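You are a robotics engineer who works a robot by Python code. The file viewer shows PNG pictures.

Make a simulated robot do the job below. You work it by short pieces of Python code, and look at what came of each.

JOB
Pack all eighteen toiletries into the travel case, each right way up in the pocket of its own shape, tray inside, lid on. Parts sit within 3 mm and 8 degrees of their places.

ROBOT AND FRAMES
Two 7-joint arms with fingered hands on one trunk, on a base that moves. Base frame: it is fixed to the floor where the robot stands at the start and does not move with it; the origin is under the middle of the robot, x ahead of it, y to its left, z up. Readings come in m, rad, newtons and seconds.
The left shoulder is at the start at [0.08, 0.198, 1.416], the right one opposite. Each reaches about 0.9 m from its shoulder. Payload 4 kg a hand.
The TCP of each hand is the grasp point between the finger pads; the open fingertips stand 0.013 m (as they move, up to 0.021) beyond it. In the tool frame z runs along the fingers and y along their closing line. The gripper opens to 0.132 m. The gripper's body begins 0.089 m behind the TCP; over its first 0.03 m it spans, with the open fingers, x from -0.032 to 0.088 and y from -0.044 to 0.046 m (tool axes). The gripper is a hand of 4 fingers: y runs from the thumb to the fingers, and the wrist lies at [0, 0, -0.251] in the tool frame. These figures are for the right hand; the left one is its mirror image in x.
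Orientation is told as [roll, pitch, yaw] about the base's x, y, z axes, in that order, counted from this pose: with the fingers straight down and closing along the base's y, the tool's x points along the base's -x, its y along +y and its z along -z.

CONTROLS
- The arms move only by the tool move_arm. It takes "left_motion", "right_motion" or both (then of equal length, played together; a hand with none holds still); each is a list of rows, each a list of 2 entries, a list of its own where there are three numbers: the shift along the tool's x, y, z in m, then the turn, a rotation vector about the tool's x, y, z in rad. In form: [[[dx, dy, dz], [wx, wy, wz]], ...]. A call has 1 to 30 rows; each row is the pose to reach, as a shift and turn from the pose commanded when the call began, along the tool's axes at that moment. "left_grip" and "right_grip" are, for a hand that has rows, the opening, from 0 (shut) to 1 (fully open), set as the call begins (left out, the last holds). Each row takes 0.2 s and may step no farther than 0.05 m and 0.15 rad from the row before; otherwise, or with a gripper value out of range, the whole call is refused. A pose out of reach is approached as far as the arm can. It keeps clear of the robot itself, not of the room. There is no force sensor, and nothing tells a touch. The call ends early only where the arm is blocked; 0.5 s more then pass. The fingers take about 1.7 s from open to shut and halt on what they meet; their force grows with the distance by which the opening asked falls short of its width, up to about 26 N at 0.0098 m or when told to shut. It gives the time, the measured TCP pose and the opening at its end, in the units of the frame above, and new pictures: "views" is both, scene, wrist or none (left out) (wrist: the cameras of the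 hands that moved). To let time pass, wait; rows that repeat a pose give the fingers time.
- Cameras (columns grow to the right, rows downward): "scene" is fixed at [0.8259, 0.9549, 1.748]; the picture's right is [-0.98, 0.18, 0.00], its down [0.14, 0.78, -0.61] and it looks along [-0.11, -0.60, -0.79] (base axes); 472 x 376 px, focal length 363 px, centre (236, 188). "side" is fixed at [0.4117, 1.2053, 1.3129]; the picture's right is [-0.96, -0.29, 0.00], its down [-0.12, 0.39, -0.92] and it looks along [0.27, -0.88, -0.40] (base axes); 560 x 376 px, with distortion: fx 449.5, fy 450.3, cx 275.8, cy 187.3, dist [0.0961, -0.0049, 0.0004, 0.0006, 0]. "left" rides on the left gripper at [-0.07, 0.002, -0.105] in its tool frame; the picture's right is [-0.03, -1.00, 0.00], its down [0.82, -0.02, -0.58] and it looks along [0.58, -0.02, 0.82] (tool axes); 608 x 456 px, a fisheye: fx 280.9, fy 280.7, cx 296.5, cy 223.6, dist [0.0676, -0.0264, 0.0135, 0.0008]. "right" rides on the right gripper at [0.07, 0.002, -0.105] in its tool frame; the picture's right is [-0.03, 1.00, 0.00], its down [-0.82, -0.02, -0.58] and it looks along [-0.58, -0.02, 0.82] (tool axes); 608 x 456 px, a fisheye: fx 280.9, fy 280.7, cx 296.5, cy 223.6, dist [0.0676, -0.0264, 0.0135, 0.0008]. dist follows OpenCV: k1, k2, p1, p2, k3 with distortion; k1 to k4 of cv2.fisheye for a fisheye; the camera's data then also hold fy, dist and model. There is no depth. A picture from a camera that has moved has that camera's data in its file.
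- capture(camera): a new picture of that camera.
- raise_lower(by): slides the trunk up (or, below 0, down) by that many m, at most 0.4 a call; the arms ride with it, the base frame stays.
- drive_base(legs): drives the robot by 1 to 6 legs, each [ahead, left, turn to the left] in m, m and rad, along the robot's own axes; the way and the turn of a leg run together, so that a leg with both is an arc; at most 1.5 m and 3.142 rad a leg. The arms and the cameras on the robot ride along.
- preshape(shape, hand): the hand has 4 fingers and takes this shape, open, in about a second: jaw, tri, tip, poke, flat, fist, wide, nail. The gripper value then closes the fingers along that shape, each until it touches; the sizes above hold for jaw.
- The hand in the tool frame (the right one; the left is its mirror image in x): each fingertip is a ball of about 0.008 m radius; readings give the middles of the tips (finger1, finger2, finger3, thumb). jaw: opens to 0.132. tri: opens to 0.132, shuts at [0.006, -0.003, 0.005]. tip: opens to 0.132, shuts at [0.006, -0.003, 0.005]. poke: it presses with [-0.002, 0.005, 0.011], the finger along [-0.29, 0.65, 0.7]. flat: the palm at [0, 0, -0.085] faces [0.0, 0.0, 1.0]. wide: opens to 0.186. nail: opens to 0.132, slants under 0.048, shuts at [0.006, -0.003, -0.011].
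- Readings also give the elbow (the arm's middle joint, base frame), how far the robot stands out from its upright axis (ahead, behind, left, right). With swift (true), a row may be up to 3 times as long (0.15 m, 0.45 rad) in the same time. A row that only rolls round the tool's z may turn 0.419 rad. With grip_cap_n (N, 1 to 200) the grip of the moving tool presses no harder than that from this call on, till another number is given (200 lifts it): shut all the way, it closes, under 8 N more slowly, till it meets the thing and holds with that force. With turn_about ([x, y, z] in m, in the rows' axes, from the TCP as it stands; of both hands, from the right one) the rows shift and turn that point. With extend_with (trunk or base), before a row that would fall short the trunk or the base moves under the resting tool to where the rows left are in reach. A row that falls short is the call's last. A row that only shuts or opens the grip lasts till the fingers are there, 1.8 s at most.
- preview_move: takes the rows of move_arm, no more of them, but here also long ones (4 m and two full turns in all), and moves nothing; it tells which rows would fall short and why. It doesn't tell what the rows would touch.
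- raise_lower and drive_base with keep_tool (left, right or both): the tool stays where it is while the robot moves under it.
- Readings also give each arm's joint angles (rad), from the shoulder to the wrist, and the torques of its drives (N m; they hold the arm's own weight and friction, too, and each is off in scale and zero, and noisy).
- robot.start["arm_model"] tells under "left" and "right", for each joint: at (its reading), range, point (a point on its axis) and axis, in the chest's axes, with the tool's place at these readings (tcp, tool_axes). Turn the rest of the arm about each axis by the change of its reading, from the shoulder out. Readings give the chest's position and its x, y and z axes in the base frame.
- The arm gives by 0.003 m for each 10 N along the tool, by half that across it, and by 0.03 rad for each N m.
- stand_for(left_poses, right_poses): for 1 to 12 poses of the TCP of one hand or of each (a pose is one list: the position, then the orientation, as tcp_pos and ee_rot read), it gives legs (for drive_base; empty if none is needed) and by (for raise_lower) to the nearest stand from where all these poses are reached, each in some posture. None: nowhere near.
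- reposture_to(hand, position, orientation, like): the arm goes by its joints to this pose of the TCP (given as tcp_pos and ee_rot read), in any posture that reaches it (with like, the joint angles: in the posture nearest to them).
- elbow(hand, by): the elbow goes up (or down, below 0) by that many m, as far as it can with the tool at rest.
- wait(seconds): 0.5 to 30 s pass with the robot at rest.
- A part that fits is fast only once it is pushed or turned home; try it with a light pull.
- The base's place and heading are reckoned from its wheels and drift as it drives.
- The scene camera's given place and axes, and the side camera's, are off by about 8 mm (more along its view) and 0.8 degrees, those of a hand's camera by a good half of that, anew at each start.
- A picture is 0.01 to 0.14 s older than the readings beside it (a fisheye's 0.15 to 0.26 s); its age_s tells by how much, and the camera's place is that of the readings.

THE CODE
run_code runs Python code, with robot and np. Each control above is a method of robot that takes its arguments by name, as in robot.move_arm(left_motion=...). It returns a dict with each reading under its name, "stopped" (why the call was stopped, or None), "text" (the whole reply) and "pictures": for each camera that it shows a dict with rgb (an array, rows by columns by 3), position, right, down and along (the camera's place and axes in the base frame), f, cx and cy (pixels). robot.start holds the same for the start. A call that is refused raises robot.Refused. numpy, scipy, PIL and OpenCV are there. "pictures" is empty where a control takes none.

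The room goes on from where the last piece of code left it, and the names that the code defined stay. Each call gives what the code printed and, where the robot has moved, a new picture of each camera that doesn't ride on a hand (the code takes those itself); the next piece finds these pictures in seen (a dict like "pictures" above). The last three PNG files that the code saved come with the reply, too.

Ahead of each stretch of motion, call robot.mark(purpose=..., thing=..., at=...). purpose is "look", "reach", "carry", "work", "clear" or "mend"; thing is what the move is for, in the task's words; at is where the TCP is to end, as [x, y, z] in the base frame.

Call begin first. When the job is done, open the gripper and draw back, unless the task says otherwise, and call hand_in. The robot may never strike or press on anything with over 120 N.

Request:
begin()

```text
The code runs in /workdir/runs/start0.
t: 0.0
left_tcp_pos: [0.3592, 0.3754, 1.0346]
left_ee_rot: [0.002, -0.002, -0.001]
left_width: 0.132
left_shape: jaw
left_fingertips: [[-0.0182, 0.0734, 0.0041], [0.0177, 0.0741, 0.0058], [0.0184, -0.0739, 0.0046], [-0.0174, -0.0738, 0.0052]]
left_joint angles: [0.564, -0.707, 1.494, 1.204, 1.096, -2.639, 2.101]
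left_joint torques: [0.46, 7.09, 15.7, 6.92, 0.0, 0.11, 0.09]
left_elbow: [0.1111, 0.2156, 1.1919]
right_tcp_pos: [0.3881, 0.0326, 1.0354]
right_ee_rot: [0.0, 0.0, 0.0]
right_width: 0.132
right_shape: jaw
right_fingertips: [[0.0188, 0.074, 0.0052], [-0.0183, 0.0745, 0.0049], [-0.0183, -0.0738, 0.0054], [0.019, -0.0741, 0.0061]]
right_joint angles: [-0.644, -0.34, 1.211, 1.185, 1.868, 2.838, 0.941]
right_joint torques: [-0.38, 7.26, 12.71, 7.24, 0.0, 0.08, 0.02]
right_elbow: [0.1551, -0.1404, 1.1778]
trunk travel left (down, up): [-0.826, 0.014]
robot x, y, heading: [0.0017, -0.0027, 0.001]
stands out: [0.454, 0.275, 0.458, 0.312]
chest position: [0.0014, 0.0011, 1.4157]
chest axes: [[1.0, 0.0, -0.0013], [0.0, 1.0, -0.0008], [0.0013, 0.0008, 1.0]]
at 0 s; pictures: scene, side
```

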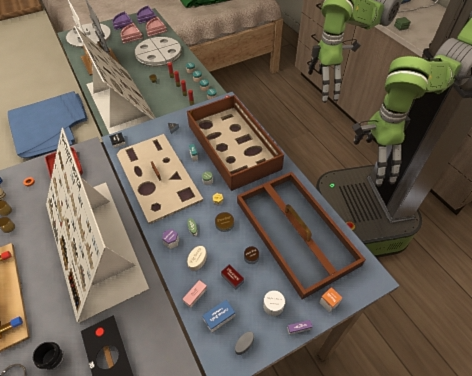

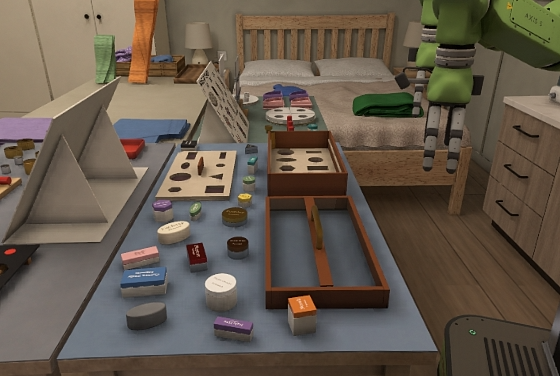

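```python
import cv2, json
from PIL import Image
print(robot.start.keys())
for k,v in robot.start['pictures'].items():
    print(k,{a:(b if a!='rgb' else b.shape) for a,b in v.items()})
print(robot.start['arm_model'])
P0=robot.start['pictures']
def save(name,rgb,s=1,crop=None):
    im=rgb
    if crop is not None: im=im[crop[1]:crop[3],crop[0]:crop[2]]
    if s!=1: im=cv2.resize(im,None,fx=s,fy=s,interpolation=cv2.INTER_CUBIC)
    Image.fromarray(im).save(name)
save('a.png',P0['scene']['rgb'],4,(90,80,410,376))
save('b.png',P0['side']['rgb'],4,(100,110,420,376))
r=robot.capture(camera='left'); L0=r['pictures']['left']
r=robot.capture(camera='right'); R0=r['pictures']['right']
print({a:(b if a!='rgb' else b.shape) for a,b in L0.items()})
save('c.png',np.hstack([L0['rgb'],R0['rgb']]),1.5)
```

```text
dict_keys(['stopped', 'text', 't', 'left_tcp_pos', 'left_ee_rot', 'left_width', 'left_shape', 'left_fingertips', 'left_joint angles', 'left_joint torques', 'left_elbow', 'right_tcp_pos', 'right_ee_rot', 'right_width', 'right_shape', 'right_fingertips', 'right_joint angles', 'right_joint torques', 'right_elbow', 'trunk travel left (down, up)', 'robot x, y, heading', 'stands out', 'chest position', 'chest axes', 'pictures', 'arm_model'])
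scene {'position': array([0.8259, 0.9549, 1.748 ]), 'right': array([-0.9839,  0.1789,  0.    ]), 'down': array([ 0.1422,  0.7819, -0.6069]), 'along': array([-0.1086, -0.5972, -0.7947]), 'f': 363.1, 'cx': 236.0, 'cy': 188.0, 'age_s': 0.117, 'rgb': (376, 472, 3)}
right {'position': array([0.3177, 0.0365, 1.139 ]), 'right': array([ 2.520e-02,  9.997e-01, -6.000e-04]), 'down': array([ 0.8168, -0.0202,  0.5766]), 'along': array([ 0.5764, -0.0151, -0.817 ]), 'f': 280.9, 'cx': 296.5, 'cy': 223.6, 'fy': 280.7, 'dist': array([ 0.0676, -0.0264,  0.0135,  0.0008]), 'model': 'fisheye', 'age_s': 0.199, 'rgb': (456, 608, 3)}
left {'position': array([0.4287, 0.3769, 1.1398]), 'right': array([ 0.0243, -0.9997, -0.0011]), 'down': array([-0.8154, -0.0205,  0.5786]), 'along': array([-0.5784, -0.0131, -0.8156]), 'f': 280.9, 'cx': 296.5, 'cy': 223.6, 'fy': 280.7, 'dist': array([ 0.0676, -0.0264,  0.0135,  0.0008]), 'model': 'fisheye', 'age_s': 0.209, 'rgb': (456, 608, 3)}
side {'position': array([0.4117, 1.2053, 1.3129]), 'right': array([-0.957 , -0.2902,  0.    ]), 'down': array([-0.1171,  0.386 , -0.915 ]), 'along': array([ 0.2655, -0.8756, -0.4034]), 'f': 449.5, 'cx': 275.8, 'cy': 187.3, 'fy': 450.3, 'dist': array([ 0.0961, -0.0049,  0.0004,  0.0006,  0.    ]), 'model': 'radial', 'age_s': 0.1, 'rgb': (376, 560, 3)}
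{'left': {'at': [0.56392, -0.70651, 1.49453, 1.2041, 1.09554, -2.63964, 2.10225], 'range': [[-1.8675, 1.8675], [-1.15192, 2.16421], [-0.45379, 1.65806], [0.03491, 2.56563], [-2.86234, 2.86234], [-2.86234, 2.86234], [-3.00197, 3.00197]], 'point': [[0.078, 0.1963, 0.1005], [0.0782, 0.1964, 0.0004], [-0.0138, 0.1382, -0.1275], [0.1084, 0.2155, -0.2202], [0.1962, 0.271, -0.213], [0.3561, 0.3721, -0.1278], [0.3562, 0.3723, -0.1978]], 'axis': [[-0.0013, -0.0008, 1.0], [0.5345, -0.8452, 0.0], [0.5345, -0.8452, 0.0], [0.5345, -0.8452, 0.0], [-0.7707, -0.4874, -0.4104], [-0.4408, -0.7476, 0.4969], [-0.0022, -0.0031, 1.0]], 'slides': [False, False, False, False, False, False, False], 'tcp': [0.3566, 0.3729, -0.3792], 'tool_axes': [[-1.0, 0.0012, -0.0022], [0.0012, 1.0, 0.0031], [0.0022, 0.0031, -1.0]]}, 'right': {'at': [-0.6435, -0.34034, 1.21143, 1.18421, 1.86803, 2.83738, 0.94073], 'range': [[-1.8675, 1.8675], [-1.15192, 2.16421], [-0.45379, 1.65806], [0.03491, 2.56563], [-2.86234, 2.86234], [-2.86234, 2.86234], [-3.00197, 3.00197]], 'point': [[0.078, -0.1988, 0.1001], [0.0782, -0.1987, 0.0001], [0.0335, -0.2322, -0.1583], [0.155, -0.1411, -0.2387], [0.2375, -0.0792, -0.2249], [0.3843, 0.0308, -0.128], [0.3844, 0.0309, -0.198]], 'axis': [[0.0013, 0.0008, -1.0], [0.6, -0.8, 0.0001], [0.6, -0.8, 0.0001], [0.6, -0.8, 0.0001], [0.7074, 0.5305, 0.4671], [0.511, 0.7002, -0.4985], [0.0017, 0.0011, -1.0]], 'slides': [False, False, False, False, False, False, False], 'tcp': [0.3847, 0.0311, -0.3794], 'tool_axes': [[-1.0, 0.0, -0.0017], [0.0, 1.0, 0.0011], [0.0017, 0.0011, -1.0]]}}
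{'position': array([0.4287, 0.3769, 1.1398]), 'right': array([ 0.0243, -0.9997, -0.0011]), 'down': array([-0.8154, -0.0205,  0.5786]), 'along': array([-0.5784, -0.0131, -0.8156]), 'f': 280.9, 'cx': 296.5, 'cy': 223.6, 'fy': 280.7, 'dist': array([ 0.0676, -0.0264,  0.0135,  0.0008]), 'model': 'fisheye', 'age_s': 0.209, 'rgb': (456, 608, 3)}
at 0 s; pictures: a.png, b.png, c.png
```

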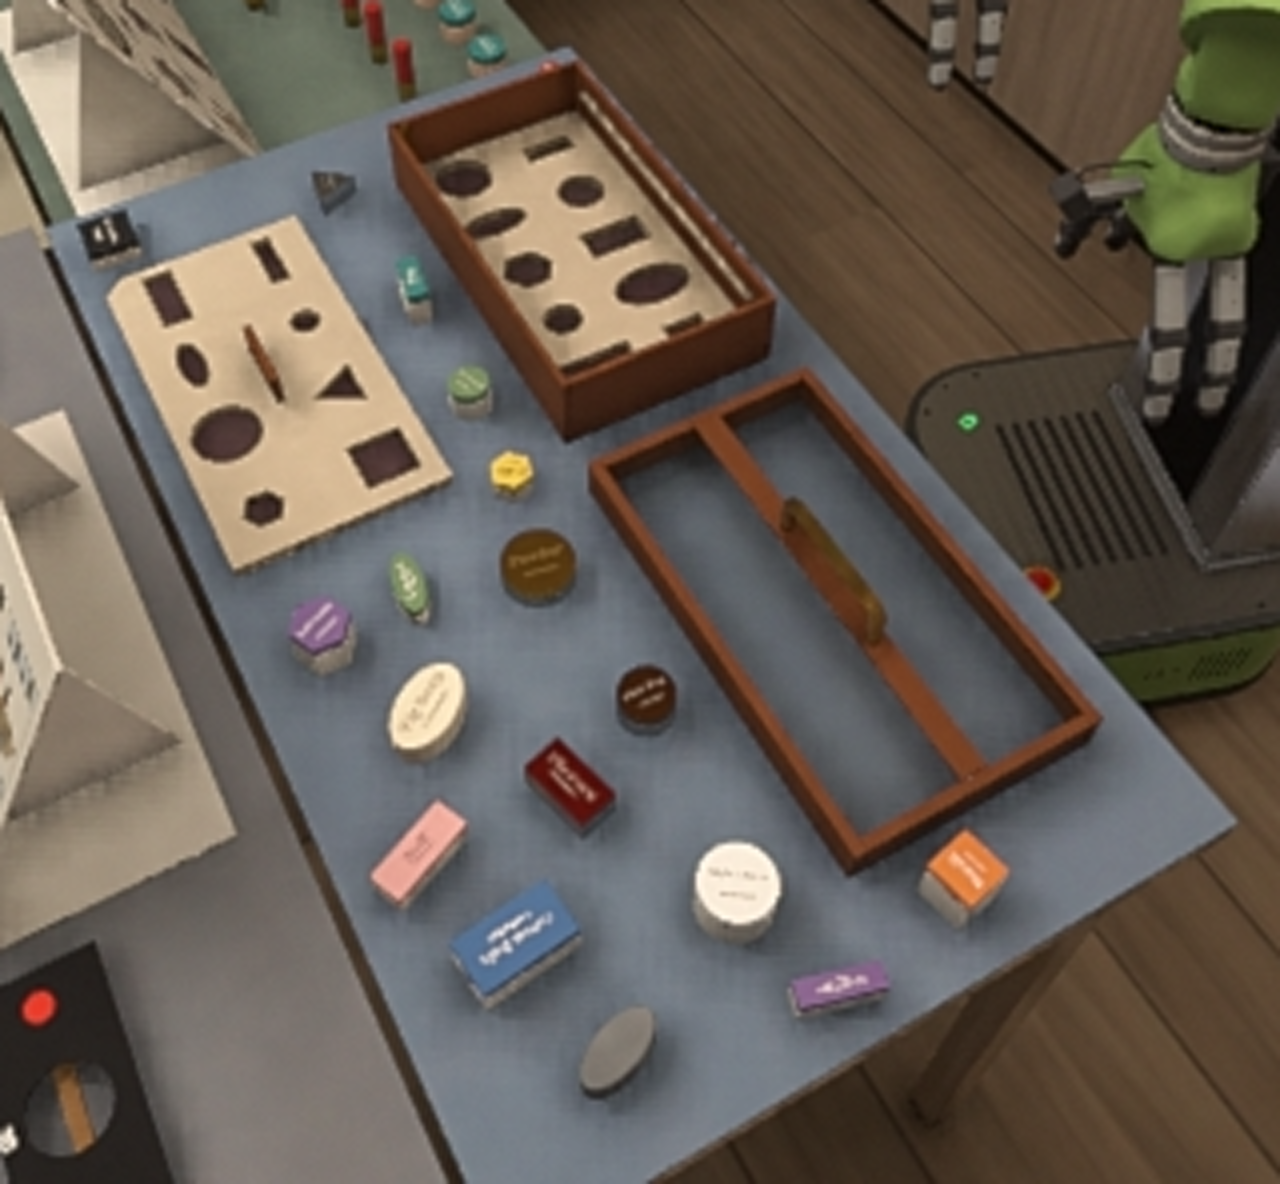

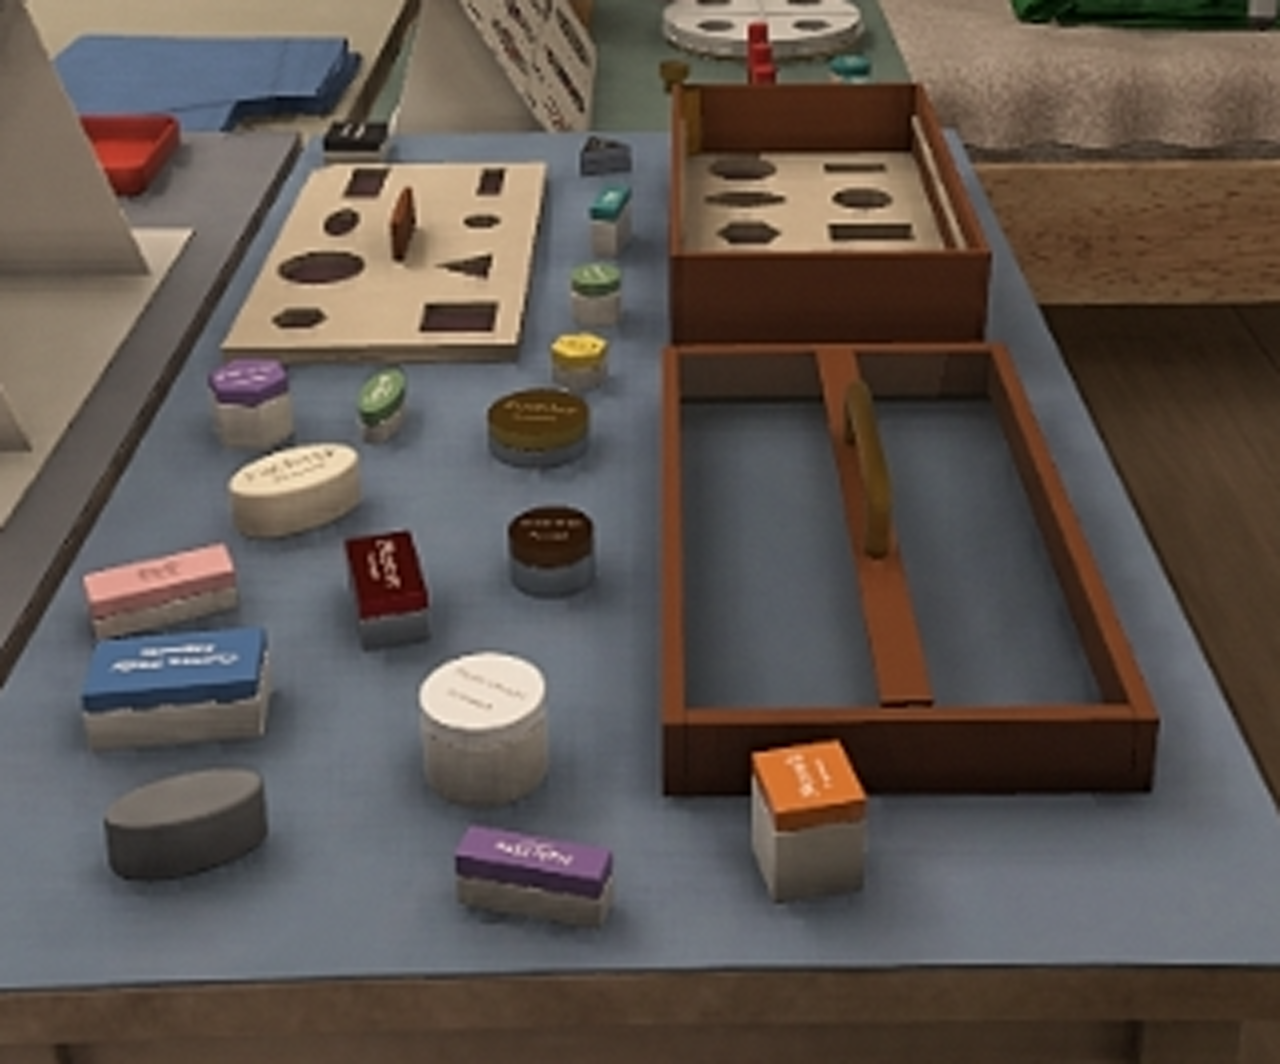

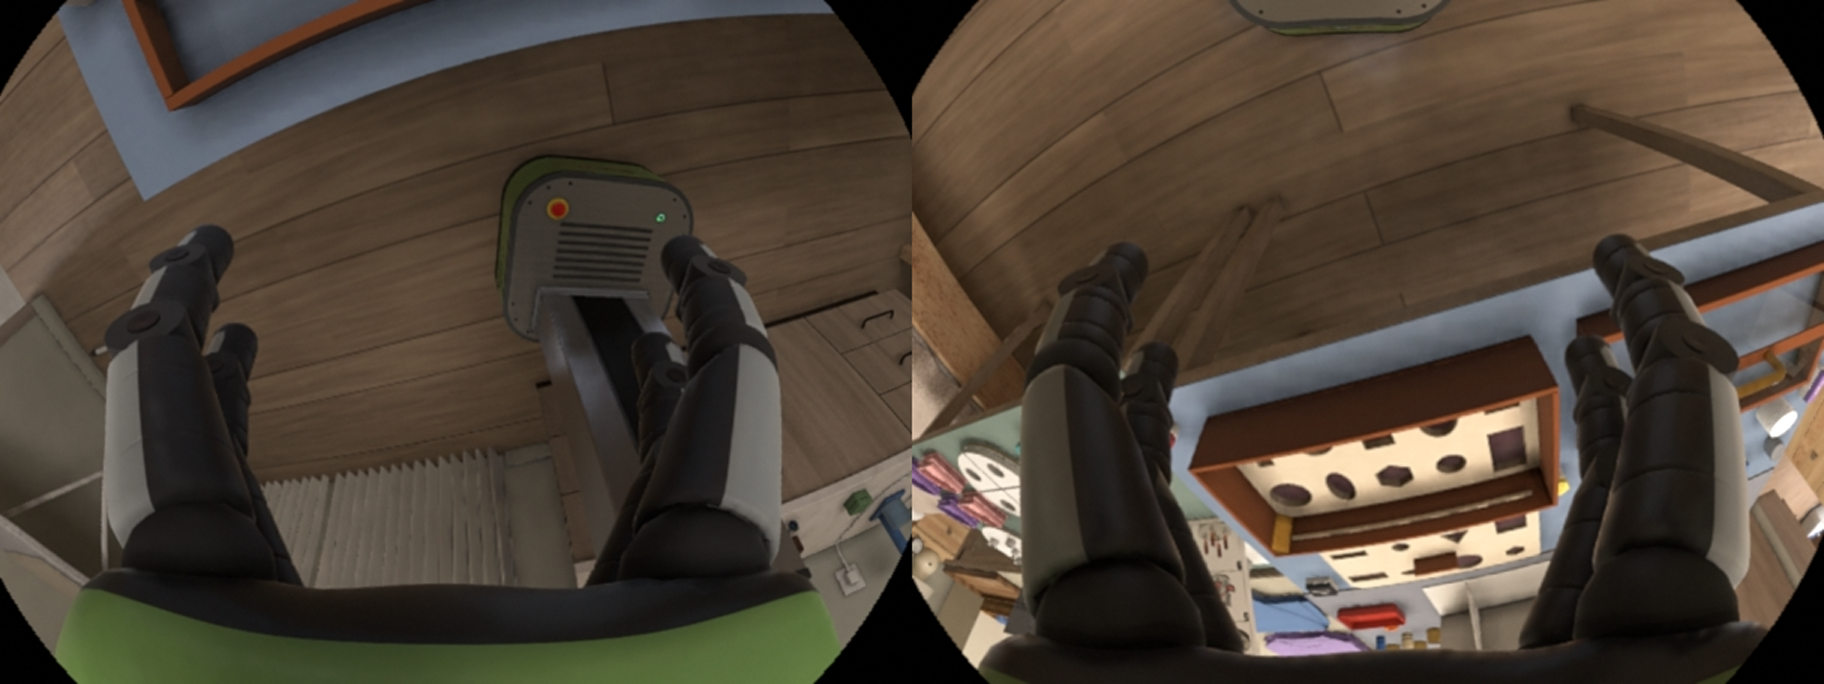

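```python
import time
from scipy.spatial.transform import Rotation as Rot
from scipy.optimize import least_squares
def camR(c): return np.array([c['right'],c['down'],c['along']],float)  # rows
def proj(c,X):
    X=np.atleast_2d(np.asarray(X,float)); p=(X-c['position'])@camR(c).T
    fx=c['f']; fy=c.get('fy',fx); m=c.get('model')
    if m=='fisheye':
        r=np.hypot(p[:,0],p[:,1]); th=np.arctan2(r,p[:,2]); k=c['dist']
        td=th*(1+k[0]*th**2+k[1]*th**4+k[2]*th**6+k[3]*th**8)
        s=td/np.maximum(r,1e-12); x=p[:,0]*s; y=p[:,1]*s
    else:
        x=p[:,0]/p[:,2]; y=p[:,1]/p[:,2]
        if m=='radial':
            k1,k2,p1,p2,k3=c['dist']; r2=x*x+y*y; q=1+k1*r2+k2*r2**2+k3*r2**3
            x,y=x*q+2*p1*x*y+p2*(r2+2*x*x), y*q+p1*(r2+2*y*y)+2*p2*x*y
    return np.c_[fx*x+c['cx'],fy*y+c['cy']]
def ray(c,uv):
    uv=np.atleast_2d(np.asarray(uv,float)); fx=c['f']; fy=c.get('fy',fx); m=c.get('model')
    x=(uv[:,0]-c['cx'])/fx; y=(uv[:,1]-c['cy'])/fy
    if m=='fisheye':
        td=np.hypot(x,y); th=td.copy(); k=c['dist']
        for _ in range(20):
            f=th*(1+k[0]*th**2+k[1]*th**4+k[2]*th**6+k[3]*th**8)-td
            th-=f/(1+3*k[0]*th**2+5*k[1]*th**4+7*k[2]*th**6+9*k[3]*th**8)
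        s=np.sin(th)/np.maximum(td,1e-12); d=np.c_[x*s,y*s,np.cos(th)]
    else:
        if m=='radial':
            k1,k2,p1,p2,k3=c['dist']; x0,y0=x.copy(),y.copy()
            for _ in range(20):
                r2=x*x+y*y; q=1+k1*r2+k2*r2**2+k3*r2**3
                x,y=(x0-2*p1*x*y-p2*(r2+2*x*x))/q,(y0-p1*(r2+2*y*y)-2*p2*x*y)/q
        d=np.c_[x,y,np.ones_like(x)]
    d=d@camR(c); return d/np.linalg.norm(d,axis=1)[:,None]
def onz(c,uv,z):
    d=ray(c,uv); t=(z-c['position'][2])/d[:,2]; return c['position']+d*t[:,None]
def tri(obs):
    A=np.zeros((3,3)); b=np.zeros(3)
    for c,uv in obs:
        d=ray(c,uv)[0]; M=np.eye(3)-np.outer(d,d); A+=M; b+=M@c['position']
    X=np.linalg.solve(A,b); return X,[np.round(proj(c,X)[0]-uv,1) for c,uv in obs]
np.set_printoptions(precision=4,suppress=True,linewidth=160)
SC,SD=P0['scene'],P0['side']
A=lambda x,y:np.array([90+(x+.5)/4-.5,80+(y+.5)/4-.5]); B=lambda x,y:np.array([100+(x+.5)/4-.5,110+(y+.5)/4-.5])
pts={'case_top_nl':(A(567,378),B(671,254)),'case_top_nr':(A(774,297),B(991,254)),'case_top_fl':(A(390,125),B(671,85)),'case_top_fr':(A(577,60),B(921,85)),
'case_bot_nl':(A(567,440),B(672,342)),
'lid_top_a':(A(590,463),B(664,347)),'lid_top_b':(A(806,370),B(1004,344)),'lid_top_c':(A(1101,716),B(1160,712)),'lid_top_d':(A(850,855),B(664,714)),'lid_bot_d':(A(850,876),B(665,794)),
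'tray_a':(A(234,566),B(222,348)),'tray_b':(A(452,474),B(518,347)),'tray_c':(A(295,216),B(547,164)),
'table_far':(A(48,226),B(303,133)),'table_far2':(A(570,46),B(955,130)),
'white':(A(737,884),B(483,691)),'orange':(A(966,868),B(808,775)),'purpn':(A(838,982),B(535,853)),'gray':(A(618,1049),B(185,797)),'blue':(A(515,934),B(178,657)),'pink':(A(420,848),B(159,570)),'red':(A(570,783),B(386,566)),'brown':(A(646,694),B(551,526)),
'soap':(A(428,707),B(295,467)),'powder':(A(538,562),B(538,409)),'phex':(A(322,625),B(249,374)),'gell':(A(409,583),B(382,388)),'yhex':(A(512,469),B(579,346)),'ground':(A(469,382),B(596,272)),'teal':(A(412,276),B(611,197)),'tri':(A(332,186),B(603,147)),'black':(A(109,233),B(357,130))}
T0={}
for k,(a,b) in pts.items():
    X,e=tri([(SC,a),(SD,b)]); T0[k]=X; print(k,X,e)
```

```text
case_top_nl [0.7154 0.2762 0.9175] [array([ 0.3, -0.4]), array([-0.5,  0.3])]
case_top_nr [0.5393 0.2194 0.9143] [array([ 1.1, -1.1]), array([-1.7,  1.1])]
case_top_fl [ 0.8147 -0.0244  0.9235] [array([ 0.9, -0.9]), array([-1.2,  0.8])]
case_top_fr [ 0.6397 -0.0883  0.9191] [array([ 1.2, -1.2]), array([-1.7,  1.1])]
case_bot_nl [0.7151 0.2896 0.8643] [array([ 1.3, -1.5]), array([-2.2,  1.3])]
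lid_top_a [0.7057 0.3273 0.8802] [array([ 0.9, -1. ]), array([-1.5,  0.9])]
lid_top_b [0.5226 0.2684 0.88  ] [array([ 1.2, -1.1]), array([-1.9,  1.2])]
lid_top_c [0.4139 0.5903 0.8798] [array([ 0.8, -0.8]), array([-1.5,  0.9])]
lid_top_d [0.6012 0.6493 0.8781] [array([ 1.1, -1.5]), array([-2.5,  1.5])]
lid_bot_d [0.5982 0.6519 0.8436] [array([ 0.6, -0.8]), array([-1.3,  0.8])]
tray_a [0.9731 0.3553 0.8566] [array([ 0.7, -1. ]), array([-1.3,  0.6])]
tray_b [0.8072 0.3001 0.8545] [array([ 0.9, -1. ]), array([-1.5,  0.8])]
tray_c [0.906  0.0046 0.8614] [array([ 1.1, -1.2]), array([-1.7,  0.9])]
table_far [ 1.12   -0.0195  0.8595] [array([ 0.3, -0.4]), array([-0.5,  0.3])]
table_far2 [ 0.6282 -0.1946  0.8519] [array([ 1. , -1.1]), array([-1.5,  1. ])]
white [0.6752 0.655  0.8782] [array([ 0.9, -1.3]), array([-2. ,  1.1])]
orange [0.5359 0.6723 0.882 ] [array([ 0.8, -1. ]), array([-1.8,  1.1])]
purpn [0.6276 0.718  0.8607] [array([ 0.8, -1.2]), array([-1.9,  1.2])]
gray [0.7641 0.7323 0.866 ] [array([ 0.9, -1.6]), array([-2.6,  1.4])]
blue [0.813  0.6577 0.8698] [array([ 0.9, -1.4]), array([-2.1,  1.1])]
pink [0.8639 0.5922 0.8643] [array([ 0.8, -1.2]), array([-1.7,  0.8])]
red [0.7628 0.5672 0.8683] [array([ 1.1, -1.5]), array([-2.3,  1.2])]
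brown [0.7018 0.5149 0.87  ] [array([ 1. , -1.3]), array([-2. ,  1.1])]
soap [0.8467 0.4983 0.8706] [array([ 1. , -1.4]), array([-2.1,  1. ])]
powder [0.7559 0.3969 0.867 ] [array([ 1.1, -1.3]), array([-1.9,  1.1])]
phex [0.9105 0.4301 0.8822] [array([ 1. , -1.4]), array([-2. ,  0.9])]
gell [0.8487 0.3976 0.8669] [array([ 1.1, -1.4]), array([-2.,  1.])]
yhex [0.7627 0.3128 0.8669] [array([ 0.8, -1. ]), array([-1.4,  0.8])]
ground [0.7828 0.2315 0.8783] [array([ 1.1, -1.3]), array([-1.8,  1. ])]
teal [0.814  0.1164 0.8841] [array([ 1.1, -1.3]), array([-1.7,  1. ])]
tri [ 0.8701 -0.0186  0.8703] [array([ 1.3, -1.5]), array([-2. ,  1.1])]
black [1.0606 0.011  0.8751] [array([ 1.3, -1.4]), array([-1.9,  0.9])]
at 0 s; pictures: none, as the robot has not moved
```

```python
AM=robot.start['arm_model']
def fk(side,q,full=False):
    m=AM[side]; R=np.eye(3); t=np.zeros(3); pts=[]; axs=[]
    for i in range(7):
        p=np.array(m['point'][i]); a=np.array(m['axis'][i]); a=a/np.linalg.norm(a)
        pts.append(R@p+t); axs.append(R@a)
        Ri=Rot.from_rotvec(a*(q[i]-m['at'][i])).as_matrix()
        t=t+R@(p-Ri@p); R=R@Ri
    tcp=R@np.array(m['tcp'])+t; Rt=R@np.array(m['tool_axes']).T
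    return (tcp,Rt,np.array(pts),np.array(axs)) if full else (tcp,Rt)
R_DOWN=np.diag([-1.,1,-1])
def rpy2R(rpy): return Rot.from_euler('xyz',rpy).as_matrix()@R_DOWN
def R2rpy(R): return Rot.from_matrix(R@R_DOWN.T).as_euler('xyz')
for s in ('left','right'):
    p=np.array(AM[s]['point']); print(np.linalg.norm(np.diff(p,axis=0),axis=1))
    print(fk(s,np.zeros(7),True))
th=np.radians(18.4); U=np.array([np.cos(th),np.sin(th),0]); V=np.array([-np.sin(th),np.cos(th),0])
for k,X in T0.items(): print(k, round(X@U,3), round(X@V,3), round(X[2],3))
for n,uv in {'tbl_nl':A(1237,825),'leg':A(925,1115)}.items():
    X=onz(SC,uv,0.843 if n=='tbl_nl' else 0)[0]; print(n,X,X@U,X@V)
for n,uv in {'legR':((1578-912)/1.5,110/1.5),'legL':((1275-912)/1.5,205/1.5),'base':((1340-912)/1.5,30/1.5)}.items():
    X=onz(R0,uv,0.0 if n!='base' else .1)[0]; print(n,X,X@U,X@V)
print(onz(R0,((1172-912)/1.5,437/1.5),0.87), onz(SC,A(548,67),0.87))
poses=lambda ks:[list(T0[k])+[0,0,th] for k in ks]
r=robot.stand_for(left_poses=poses(['gray','pink','purpn','orange','phex','case_top_fl','case_top_fr','case_top_nr']),right_poses=poses(['black','tri','tray_c','case_top_nl']))
print(r['text'])
```

```text
[0.1001 0.168  0.1718 0.1041 0.2075 0.07  ]
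(array([ 0.0793,  0.197 , -0.8921]), array([[ 0.0001,  1.    ,  0.0013],
       [ 1.    , -0.0001,  0.0008],
       [ 0.0008,  0.0013, -1.    ]]), array([[ 0.078 ,  0.1963,  0.1005],
       [ 0.0782,  0.1964,  0.0004],
       [ 0.0784,  0.1965, -0.1676],
       [ 0.1146,  0.1966, -0.3355],
       [ 0.0787,  0.1967, -0.4332],
       [ 0.079 ,  0.1968, -0.6407],
       [ 0.079 ,  0.1968, -0.7107]]), array([[-0.0013, -0.0008,  1.    ],
       [-0.    , -1.    , -0.0008],
       [-0.    , -1.    , -0.0008],
       [-0.    , -1.    , -0.0008],
       [-0.0014, -0.0008,  1.    ],
       [-0.0007, -0.8664,  0.4994],
       [-0.0013, -0.0008,  1.    ]]))
[0.1    0.168  0.1718 0.1041 0.2075 0.07  ]
(array([ 0.0795, -0.198 , -0.8924]), array([[ 0.0001,  1.    ,  0.0013],
       [ 1.    , -0.0001,  0.0007],
       [ 0.0007,  0.0013, -1.    ]]), array([[ 0.078 , -0.1988,  0.1001],
       [ 0.0782, -0.1987,  0.0001],
       [ 0.0784, -0.1986, -0.1679],
       [ 0.1146, -0.1984, -0.3358],
       [ 0.0788, -0.1983, -0.4335],
       [ 0.0791, -0.1982, -0.641 ],
       [ 0.0792, -0.1981, -0.711 ]]), array([[ 0.0013,  0.0008, -1.    ],
       [ 0.    , -1.    , -0.0008],
       [ 0.    , -1.    , -0.0008],
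       [ 0.    , -1.    , -0.0008],
       [ 0.0013,  0.0008, -1.    ],
       [ 0.0006, -0.8656, -0.5008],
       [ 0.0013,  0.0007, -1.    ]]))
case_top_nl 0.766 0.036 0.917
case_top_nr 0.581 0.038 0.914
case_top_fl 0.765 -0.28 0.923
case_top_fr 0.579 -0.286 0.919
case_bot_nl 0.77 0.049 0.864
lid_top_a 0.773 0.088 0.88
lid_top_b 0.581 0.09 0.88
lid_top_c 0.579 0.429 0.88
lid_top_d 0.775 0.426 0.878
lid_bot_d 0.773 0.43 0.844
tray_a 1.035 0.03 0.857
tray_b 0.861 0.03 0.854
tray_c 0.861 -0.282 0.861
table_far 1.057 -0.372 0.86
table_far2 0.535 -0.383 0.852
white 0.847 0.408 0.878
orange 0.721 0.469 0.882
purpn 0.822 0.483 0.861
gray 0.956 0.454 0.866
blue 0.979 0.367 0.87
pink 1.007 0.289 0.864
red 0.903 0.297 0.868
brown 0.828 0.267 0.87
soap 0.961 0.206 0.871
powder 0.843 0.138 0.867
phex 1.0 0.121 0.882
gell 0.931 0.109 0.867
yhex 0.822 0.056 0.867
ground 0.816 -0.027 0.878
teal 0.809 -0.146 0.884
tri 0.82 -0.292 0.87
black 1.01 -0.324 0.875
tbl_nl [0.3427 0.6657 0.843 ] 0.5353546967659881 0.5235207926414231
leg [0.3857 0.6497 0.    ] 0.5710171955416214 0.49471696374216234
legR [0.3876 0.6342 0.    ] 0.5679920652636234 0.47941786866560093
legL [ 0.6688 -0.202   0.    ] 0.5708306699145641 -0.40276141169712937
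base [0.2222 0.0011 0.1   ] 0.21120660917107612 -0.06909056322292588
[[ 0.6306 -0.1614  0.87  ]] [[ 0.6629 -0.1387  0.87  ]]
legs: None
by: None
at 0 s; pictures: scene, side
```

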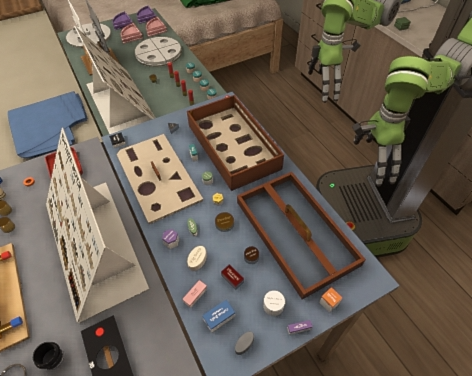

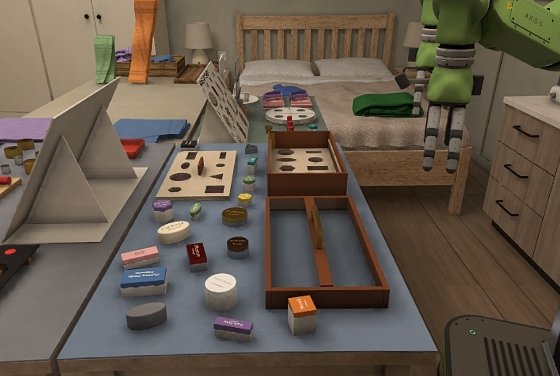

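```python
def uv2b(u,v,z): return u*U+v*V+np.array([0,0,z])
def ask(l=None,r=None):
    kw={}
    if l: kw['left_poses']=[list(uv2b(*p[:3]))+[0,0,th+p[3]] for p in l]
    if r: kw['right_poses']=[list(uv2b(*p[:3]))+[0,0,th+p[3]] for p in r]
    o=robot.stand_for(**kw); legs=o.get('legs'); 
    if legs is not None:
        x=np.zeros(2); h=0
        for a,b,c in legs:
            hm=h+c/2; k=np.sinc(c/2/np.pi); x+=k*np.array([a*np.cos(hm)-b*np.sin(hm),a*np.sin(hm)+b*np.cos(hm)]); h+=c
        print(legs,o['by'],'-> u,v,h',x@U[:2],x@V[:2],np.degrees(h-th))
    else: print('None')
ask(l=[(1.0,0.29,.87,0)])
ask(l=[(1.0,0.29,.87,0),(0.956,.454,.87,0)],r=[(1.01,-.324,.87,0)])
ask(l=[(1.0,0.29,.87,0),(0.956,.454,.87,0),(0.62,-0.24,.89,0)])
ask(l=[(1.0,0.29,.87,0),(0.956,.454,.87,0),(0.73,-0.24,.89,0)],r=[(1.01,-.324,.87,0)])
ask(l=[(1.1,0.2,.87,0)],r=[(1.1,-.2,.87,0)])
ask(l=[(1.05,0.2,.87,0)],r=[(1.05,-.2,.87,0)])
ask(l=[(1.0,0.2,.87,0)],r=[(1.0,-.2,.87,0)])
save('a.png',P0['scene']['rgb'],4,(290,0,472,290))
save('b.png',P0['side']['rgb'],4,(380,0,560,376))
save('c.png',L0['rgb'],3,(280,60,608,456))
```

```text
[[0.375, 0.15, 0.0]] -0.1 -> u,v,h 0.4031758599087516 0.023963012891511058 -18.400000000000002
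[[0.525, 0.075, 0.0]] -0.1 -> u,v,h 0.5218335838843934 -0.09455004352389157 -18.400000000000002
[[0.375, 0.15, 0.0]] -0.2 -> u,v,h 0.4031758599087516 0.023963012891511058 -18.400000000000002
[[0.45, 0.3, 0.0], [0.0, 0.0, 0.262]] -0.2 -> u,v,h 0.5216889163241542 0.14262073686715282 -3.3885057675724313
[[0.525, 0.15, 0.0], [0.0, 0.0, 0.262]] -0.2 -> u,v,h 0.5455072616554261 -0.023384342650554328 -3.3885057675724313
[[0.45, 0.15, 0.0], [0.0, 0.0, 0.262]] -0.2 -> u,v,h 0.47434156078208883 0.00028933512047835705 -3.3885057675724313
[[0.525, 0.075, 0.0]] -0.1 -> u,v,h 0.5218335838843934 -0.09455004352389157 -18.400000000000002
at 0 s; pictures: scene, side, a.png, b.png, c.png
```

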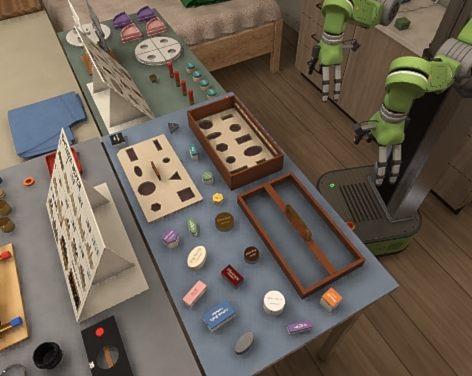

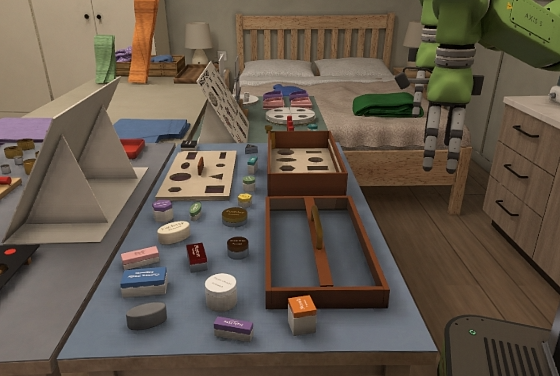

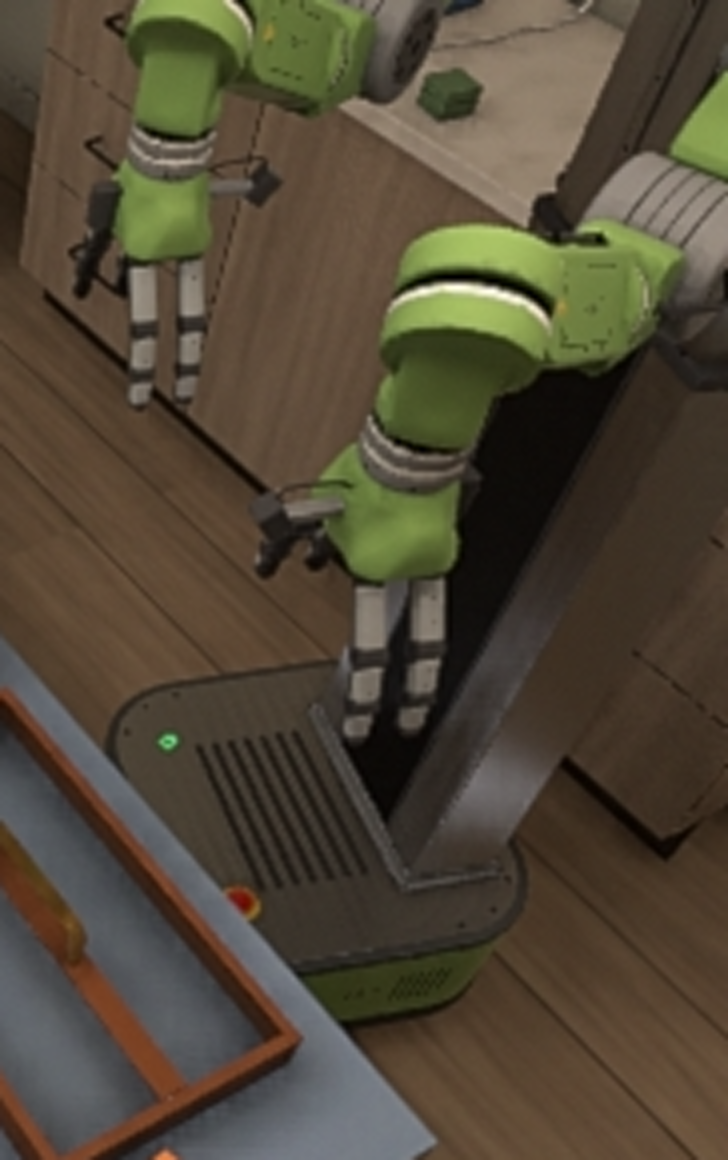

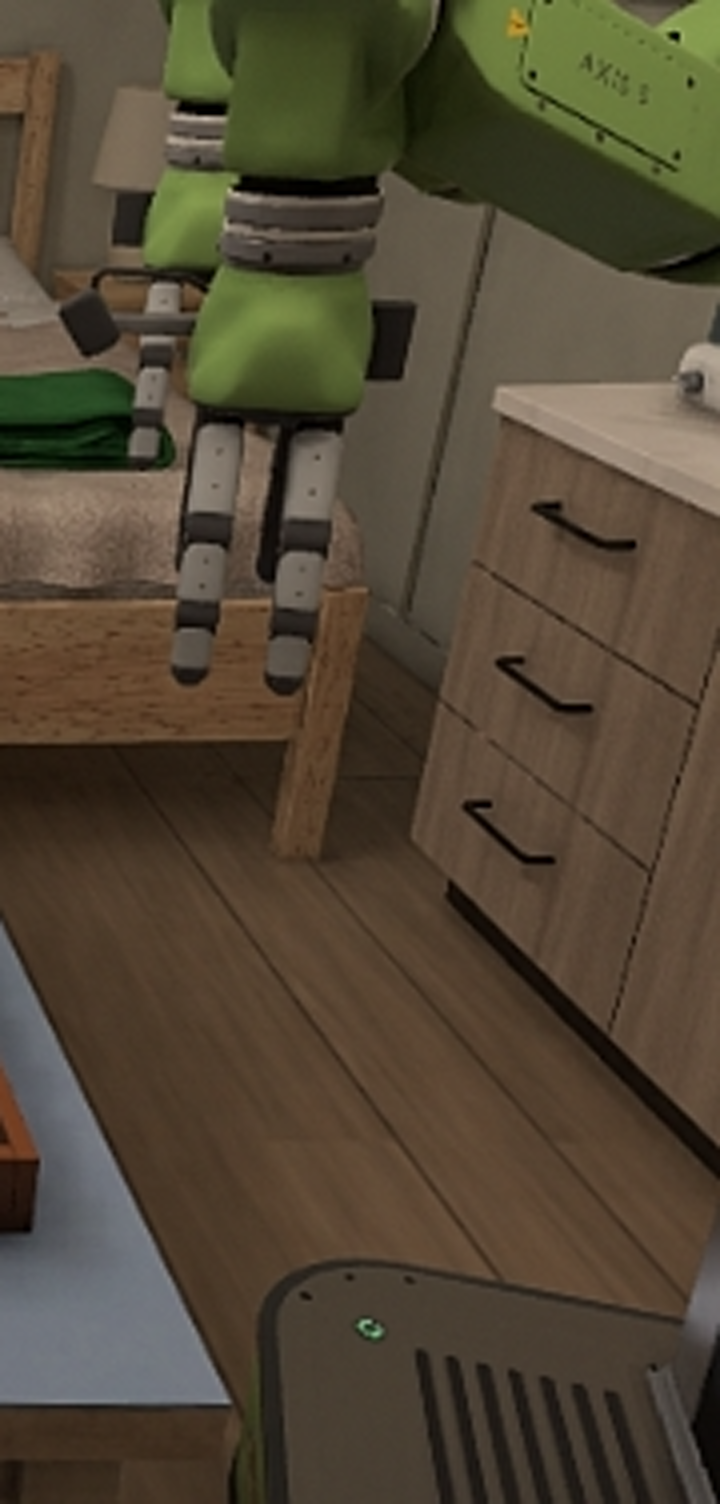

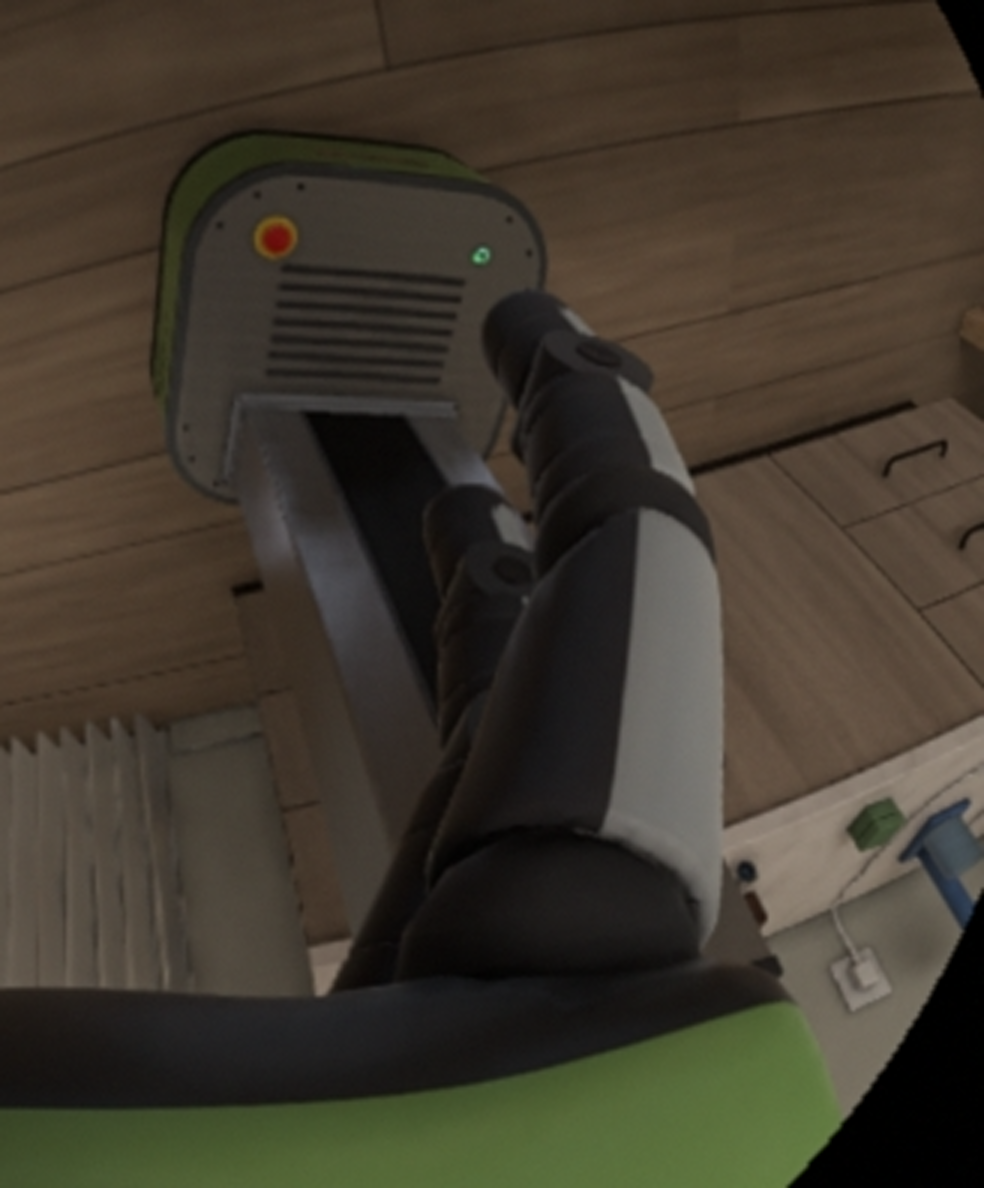

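```python
def topview(c,z,u0,u1,v0,v1,res=0.0005,grid=0.05):
    # picture: up = +u, left = +v
    us=np.arange(u1,u0,-res); vs=np.arange(v1,v0,-res)
    VV,UU=np.meshgrid(vs,us); X=UU.reshape(-1,1)*U+VV.reshape(-1,1)*V+np.array([0,0,z])
    uv=proj(c,X).reshape(len(us),len(vs),2).astype(np.float32)
    im=cv2.remap(c['rgb'],uv[...,0],uv[...,1],cv2.INTER_CUBIC)
    if grid:
        for u in np.arange(np.ceil(u0/grid)*grid,u1,grid):
            y=int(round((u1-u)/res)); cv2.line(im,(0,y),(8,y),(255,255,0),1); cv2.putText(im,'%.2f'%u,(10,y+4),0,0.4,(255,255,0),1)
        for v in np.arange(np.ceil(v0/grid)*grid,v1,grid):
            x=int(round((v1-v)/res)); cv2.line(im,(x,0),(x,8),(255,255,0),1); cv2.putText(im,'%.2f'%v,(x-15,20),0,0.4,(255,255,0),1)
    return im
save('a.png',topview(SC,0.865,0.52,1.08,-0.4,0.54,0.0006))
save('b.png',topview(R0,0.865,0.52,1.08,-0.4,0.2,0.0006))
```

```text
at 0 s; pictures: a.png, b.png
```

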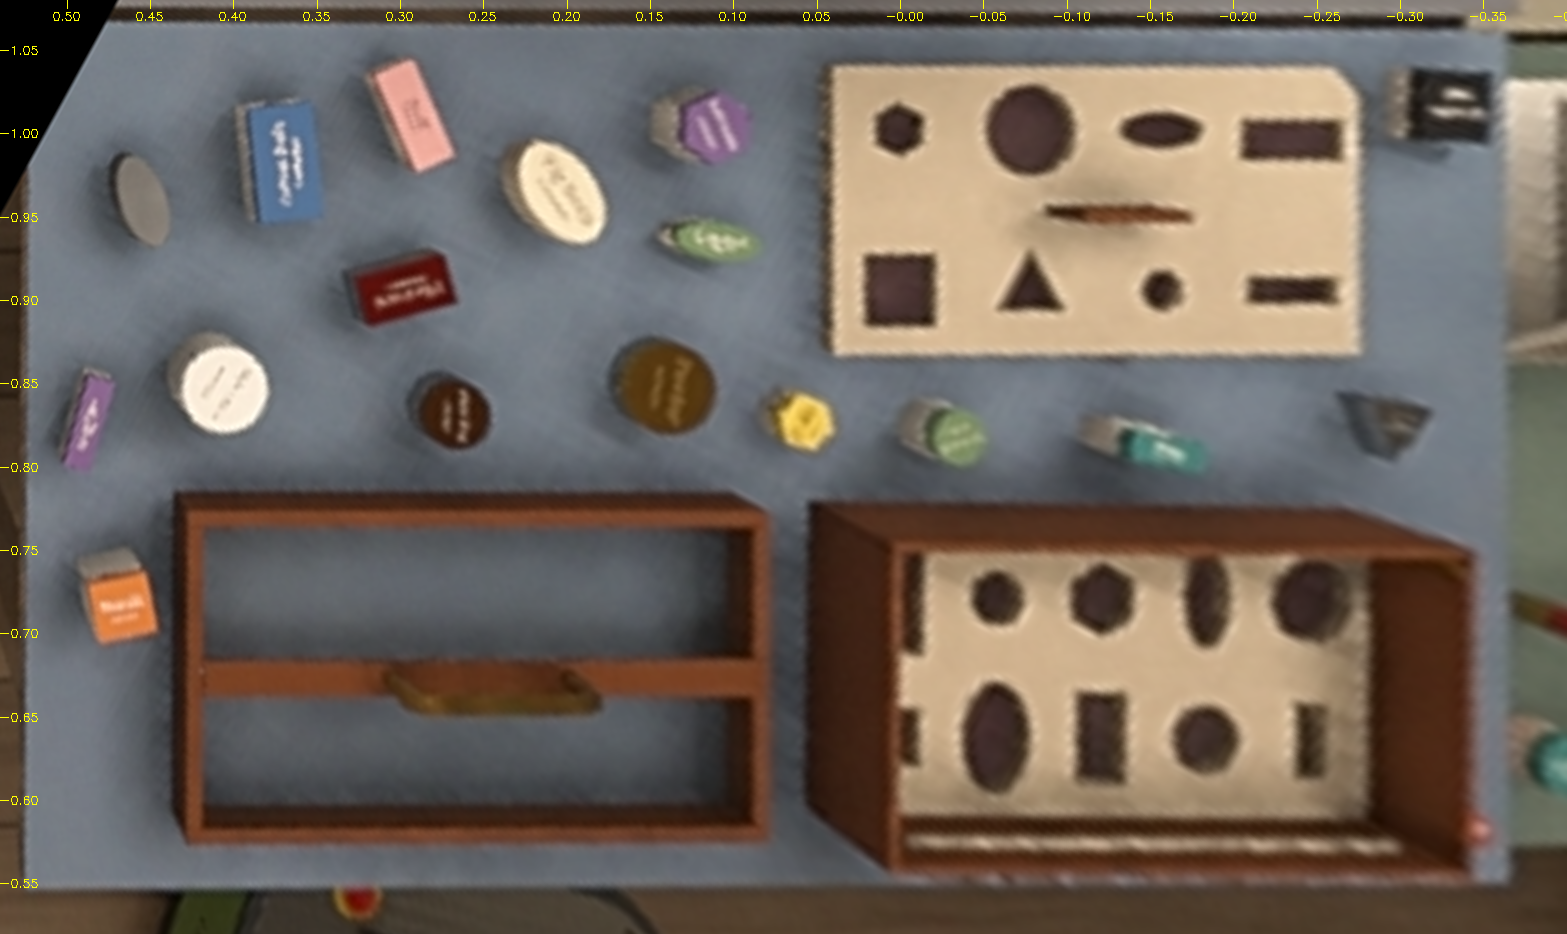

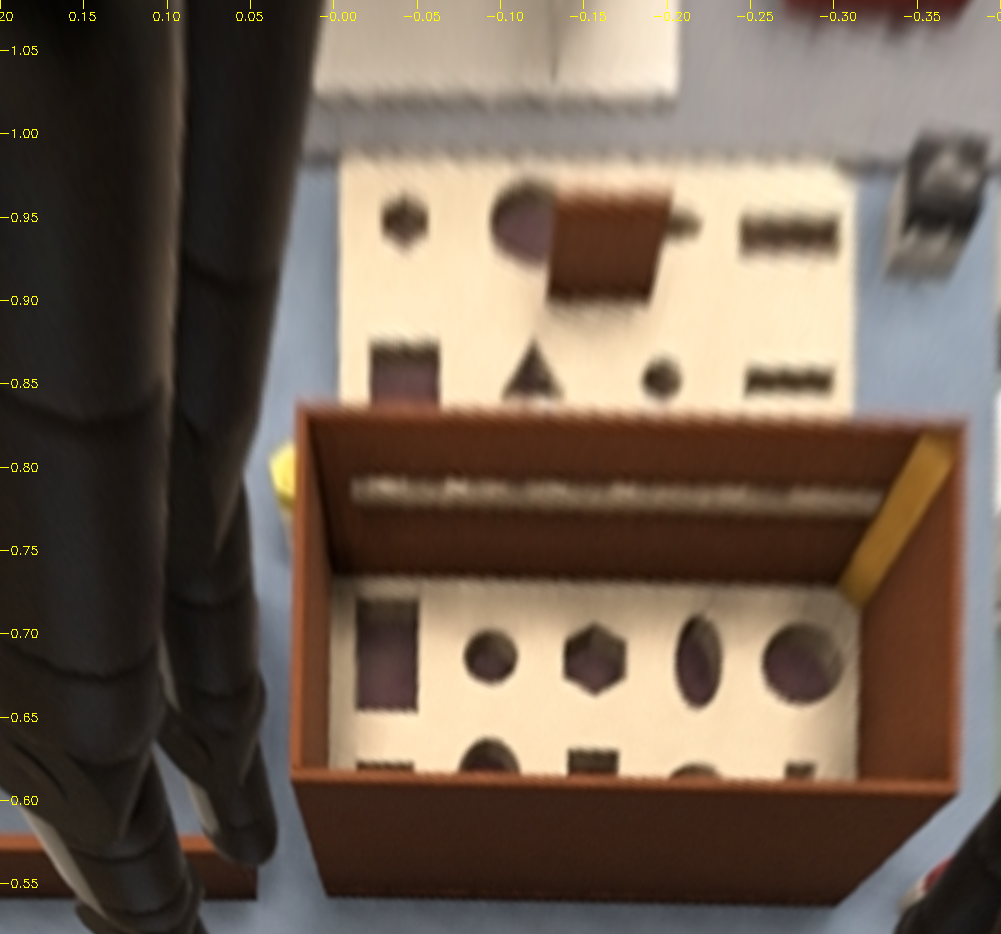

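```python
S=dict(robot.start)
def pose(side,s=None):
    s=s or S
    return np.array(s[side+'_tcp_pos'],float), rpy2R(s[side+'_ee_rot'])
print(S['left_tcp_pos'],S['left_ee_rot'],type(S['left_tcp_pos']))
ims=[]
for c,crop in ((SC,(290,40,472,200)),(SD,(380,40,560,200))):
    im=cv2.resize(c['rgb'][crop[1]:crop[3],crop[0]:crop[2]],None,fx=5,fy=5,interpolation=cv2.INTER_CUBIC)
    for sd in ('left','right'):
        p,R=pose(sd)
        for q in proj(c,p+np.array(S[sd+'_fingertips'])@R.T):
            cv2.circle(im,(int((q[0]-crop[0]+.5)*5),int((q[1]-crop[1]+.5)*5)),3,(255,0,0),-1)
    ims.append(im)
save('a.png',np.hstack(ims))
ims=[]
for c,sd in ((L0,'left'),(R0,'right')):
    im=cv2.resize(c['rgb'],None,fx=1.5,fy=1.5,interpolation=cv2.INTER_CUBIC); p,R=pose(sd)
    for q in proj(c,p+np.array(S[sd+'_fingertips'])@R.T): cv2.circle(im,(int((q[0]+.5)*1.5),int((q[1]+.5)*1.5)),3,(255,0,0),-1)
    ims.append(im); print(R.T@(c['position']-p), camR(c)@R)
save('b.png',np.hstack(ims))
def rows_from(p0,R0_,poses):
    return [[list(map(float,R0_.T@(p-p0))),list(map(float,Rot.from_matrix(R0_.T@R).as_rotvec()))] for p,R in poses]
def Ryaw(y): return rpy2R([0,0,y])
def prev_stand(side,u,v,z,yaw,st):
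    su,sv,sh,dz=st; d=np.array([u-su,v-sv]); c,s=np.cos(sh),np.sin(sh)
    p=np.array([c*d[0]+s*d[1],-s*d[0]+c*d[1],z-dz]); p0,R0_=pose(side)
    o=robot.preview_move(**{side+'_motion':rows_from(p0,R0_,[(p,Ryaw(yaw-sh))])})
    return o
o=prev_stand('left',0.956,0.454,0.85,0,(0.40,-0.08,np.radians(-8),-0.15)); print(o)
```

```text
[0.3592, 0.3754, 1.0346] [0.002, -0.002, -0.001] <class 'list'>
[-0.0697  0.0018 -0.1051] [[-0.0253 -0.9997 -0.0008]
 [ 0.8142 -0.0202 -0.5803]
 [ 0.58   -0.0153  0.8144]]
[ 0.0704  0.0039 -0.1036] [[-0.0252  0.9997  0.0006]
 [-0.8168 -0.0202 -0.5766]
 [-0.5764 -0.0151  0.817 ]]
{'stopped': None, 'text': 'every row is in reach\nleft fingertips at the last pose, as now bent (base frame): [[0.483, 0.68, 0.996], [0.447, 0.675, 0.996], [0.468, 0.529, 0.996], [0.503, 0.534, 0.996]]', 'every row is in reach': '', 'left fingertips at the last pose, as now bent (base frame)': [[0.483, 0.68, 0.996], [0.447, 0.675, 0.996], [0.468, 0.529, 0.996], [0.503, 0.534, 0.996]], 'pictures': {}}
at 0 s; pictures: scene, side, a.png, b.png
```

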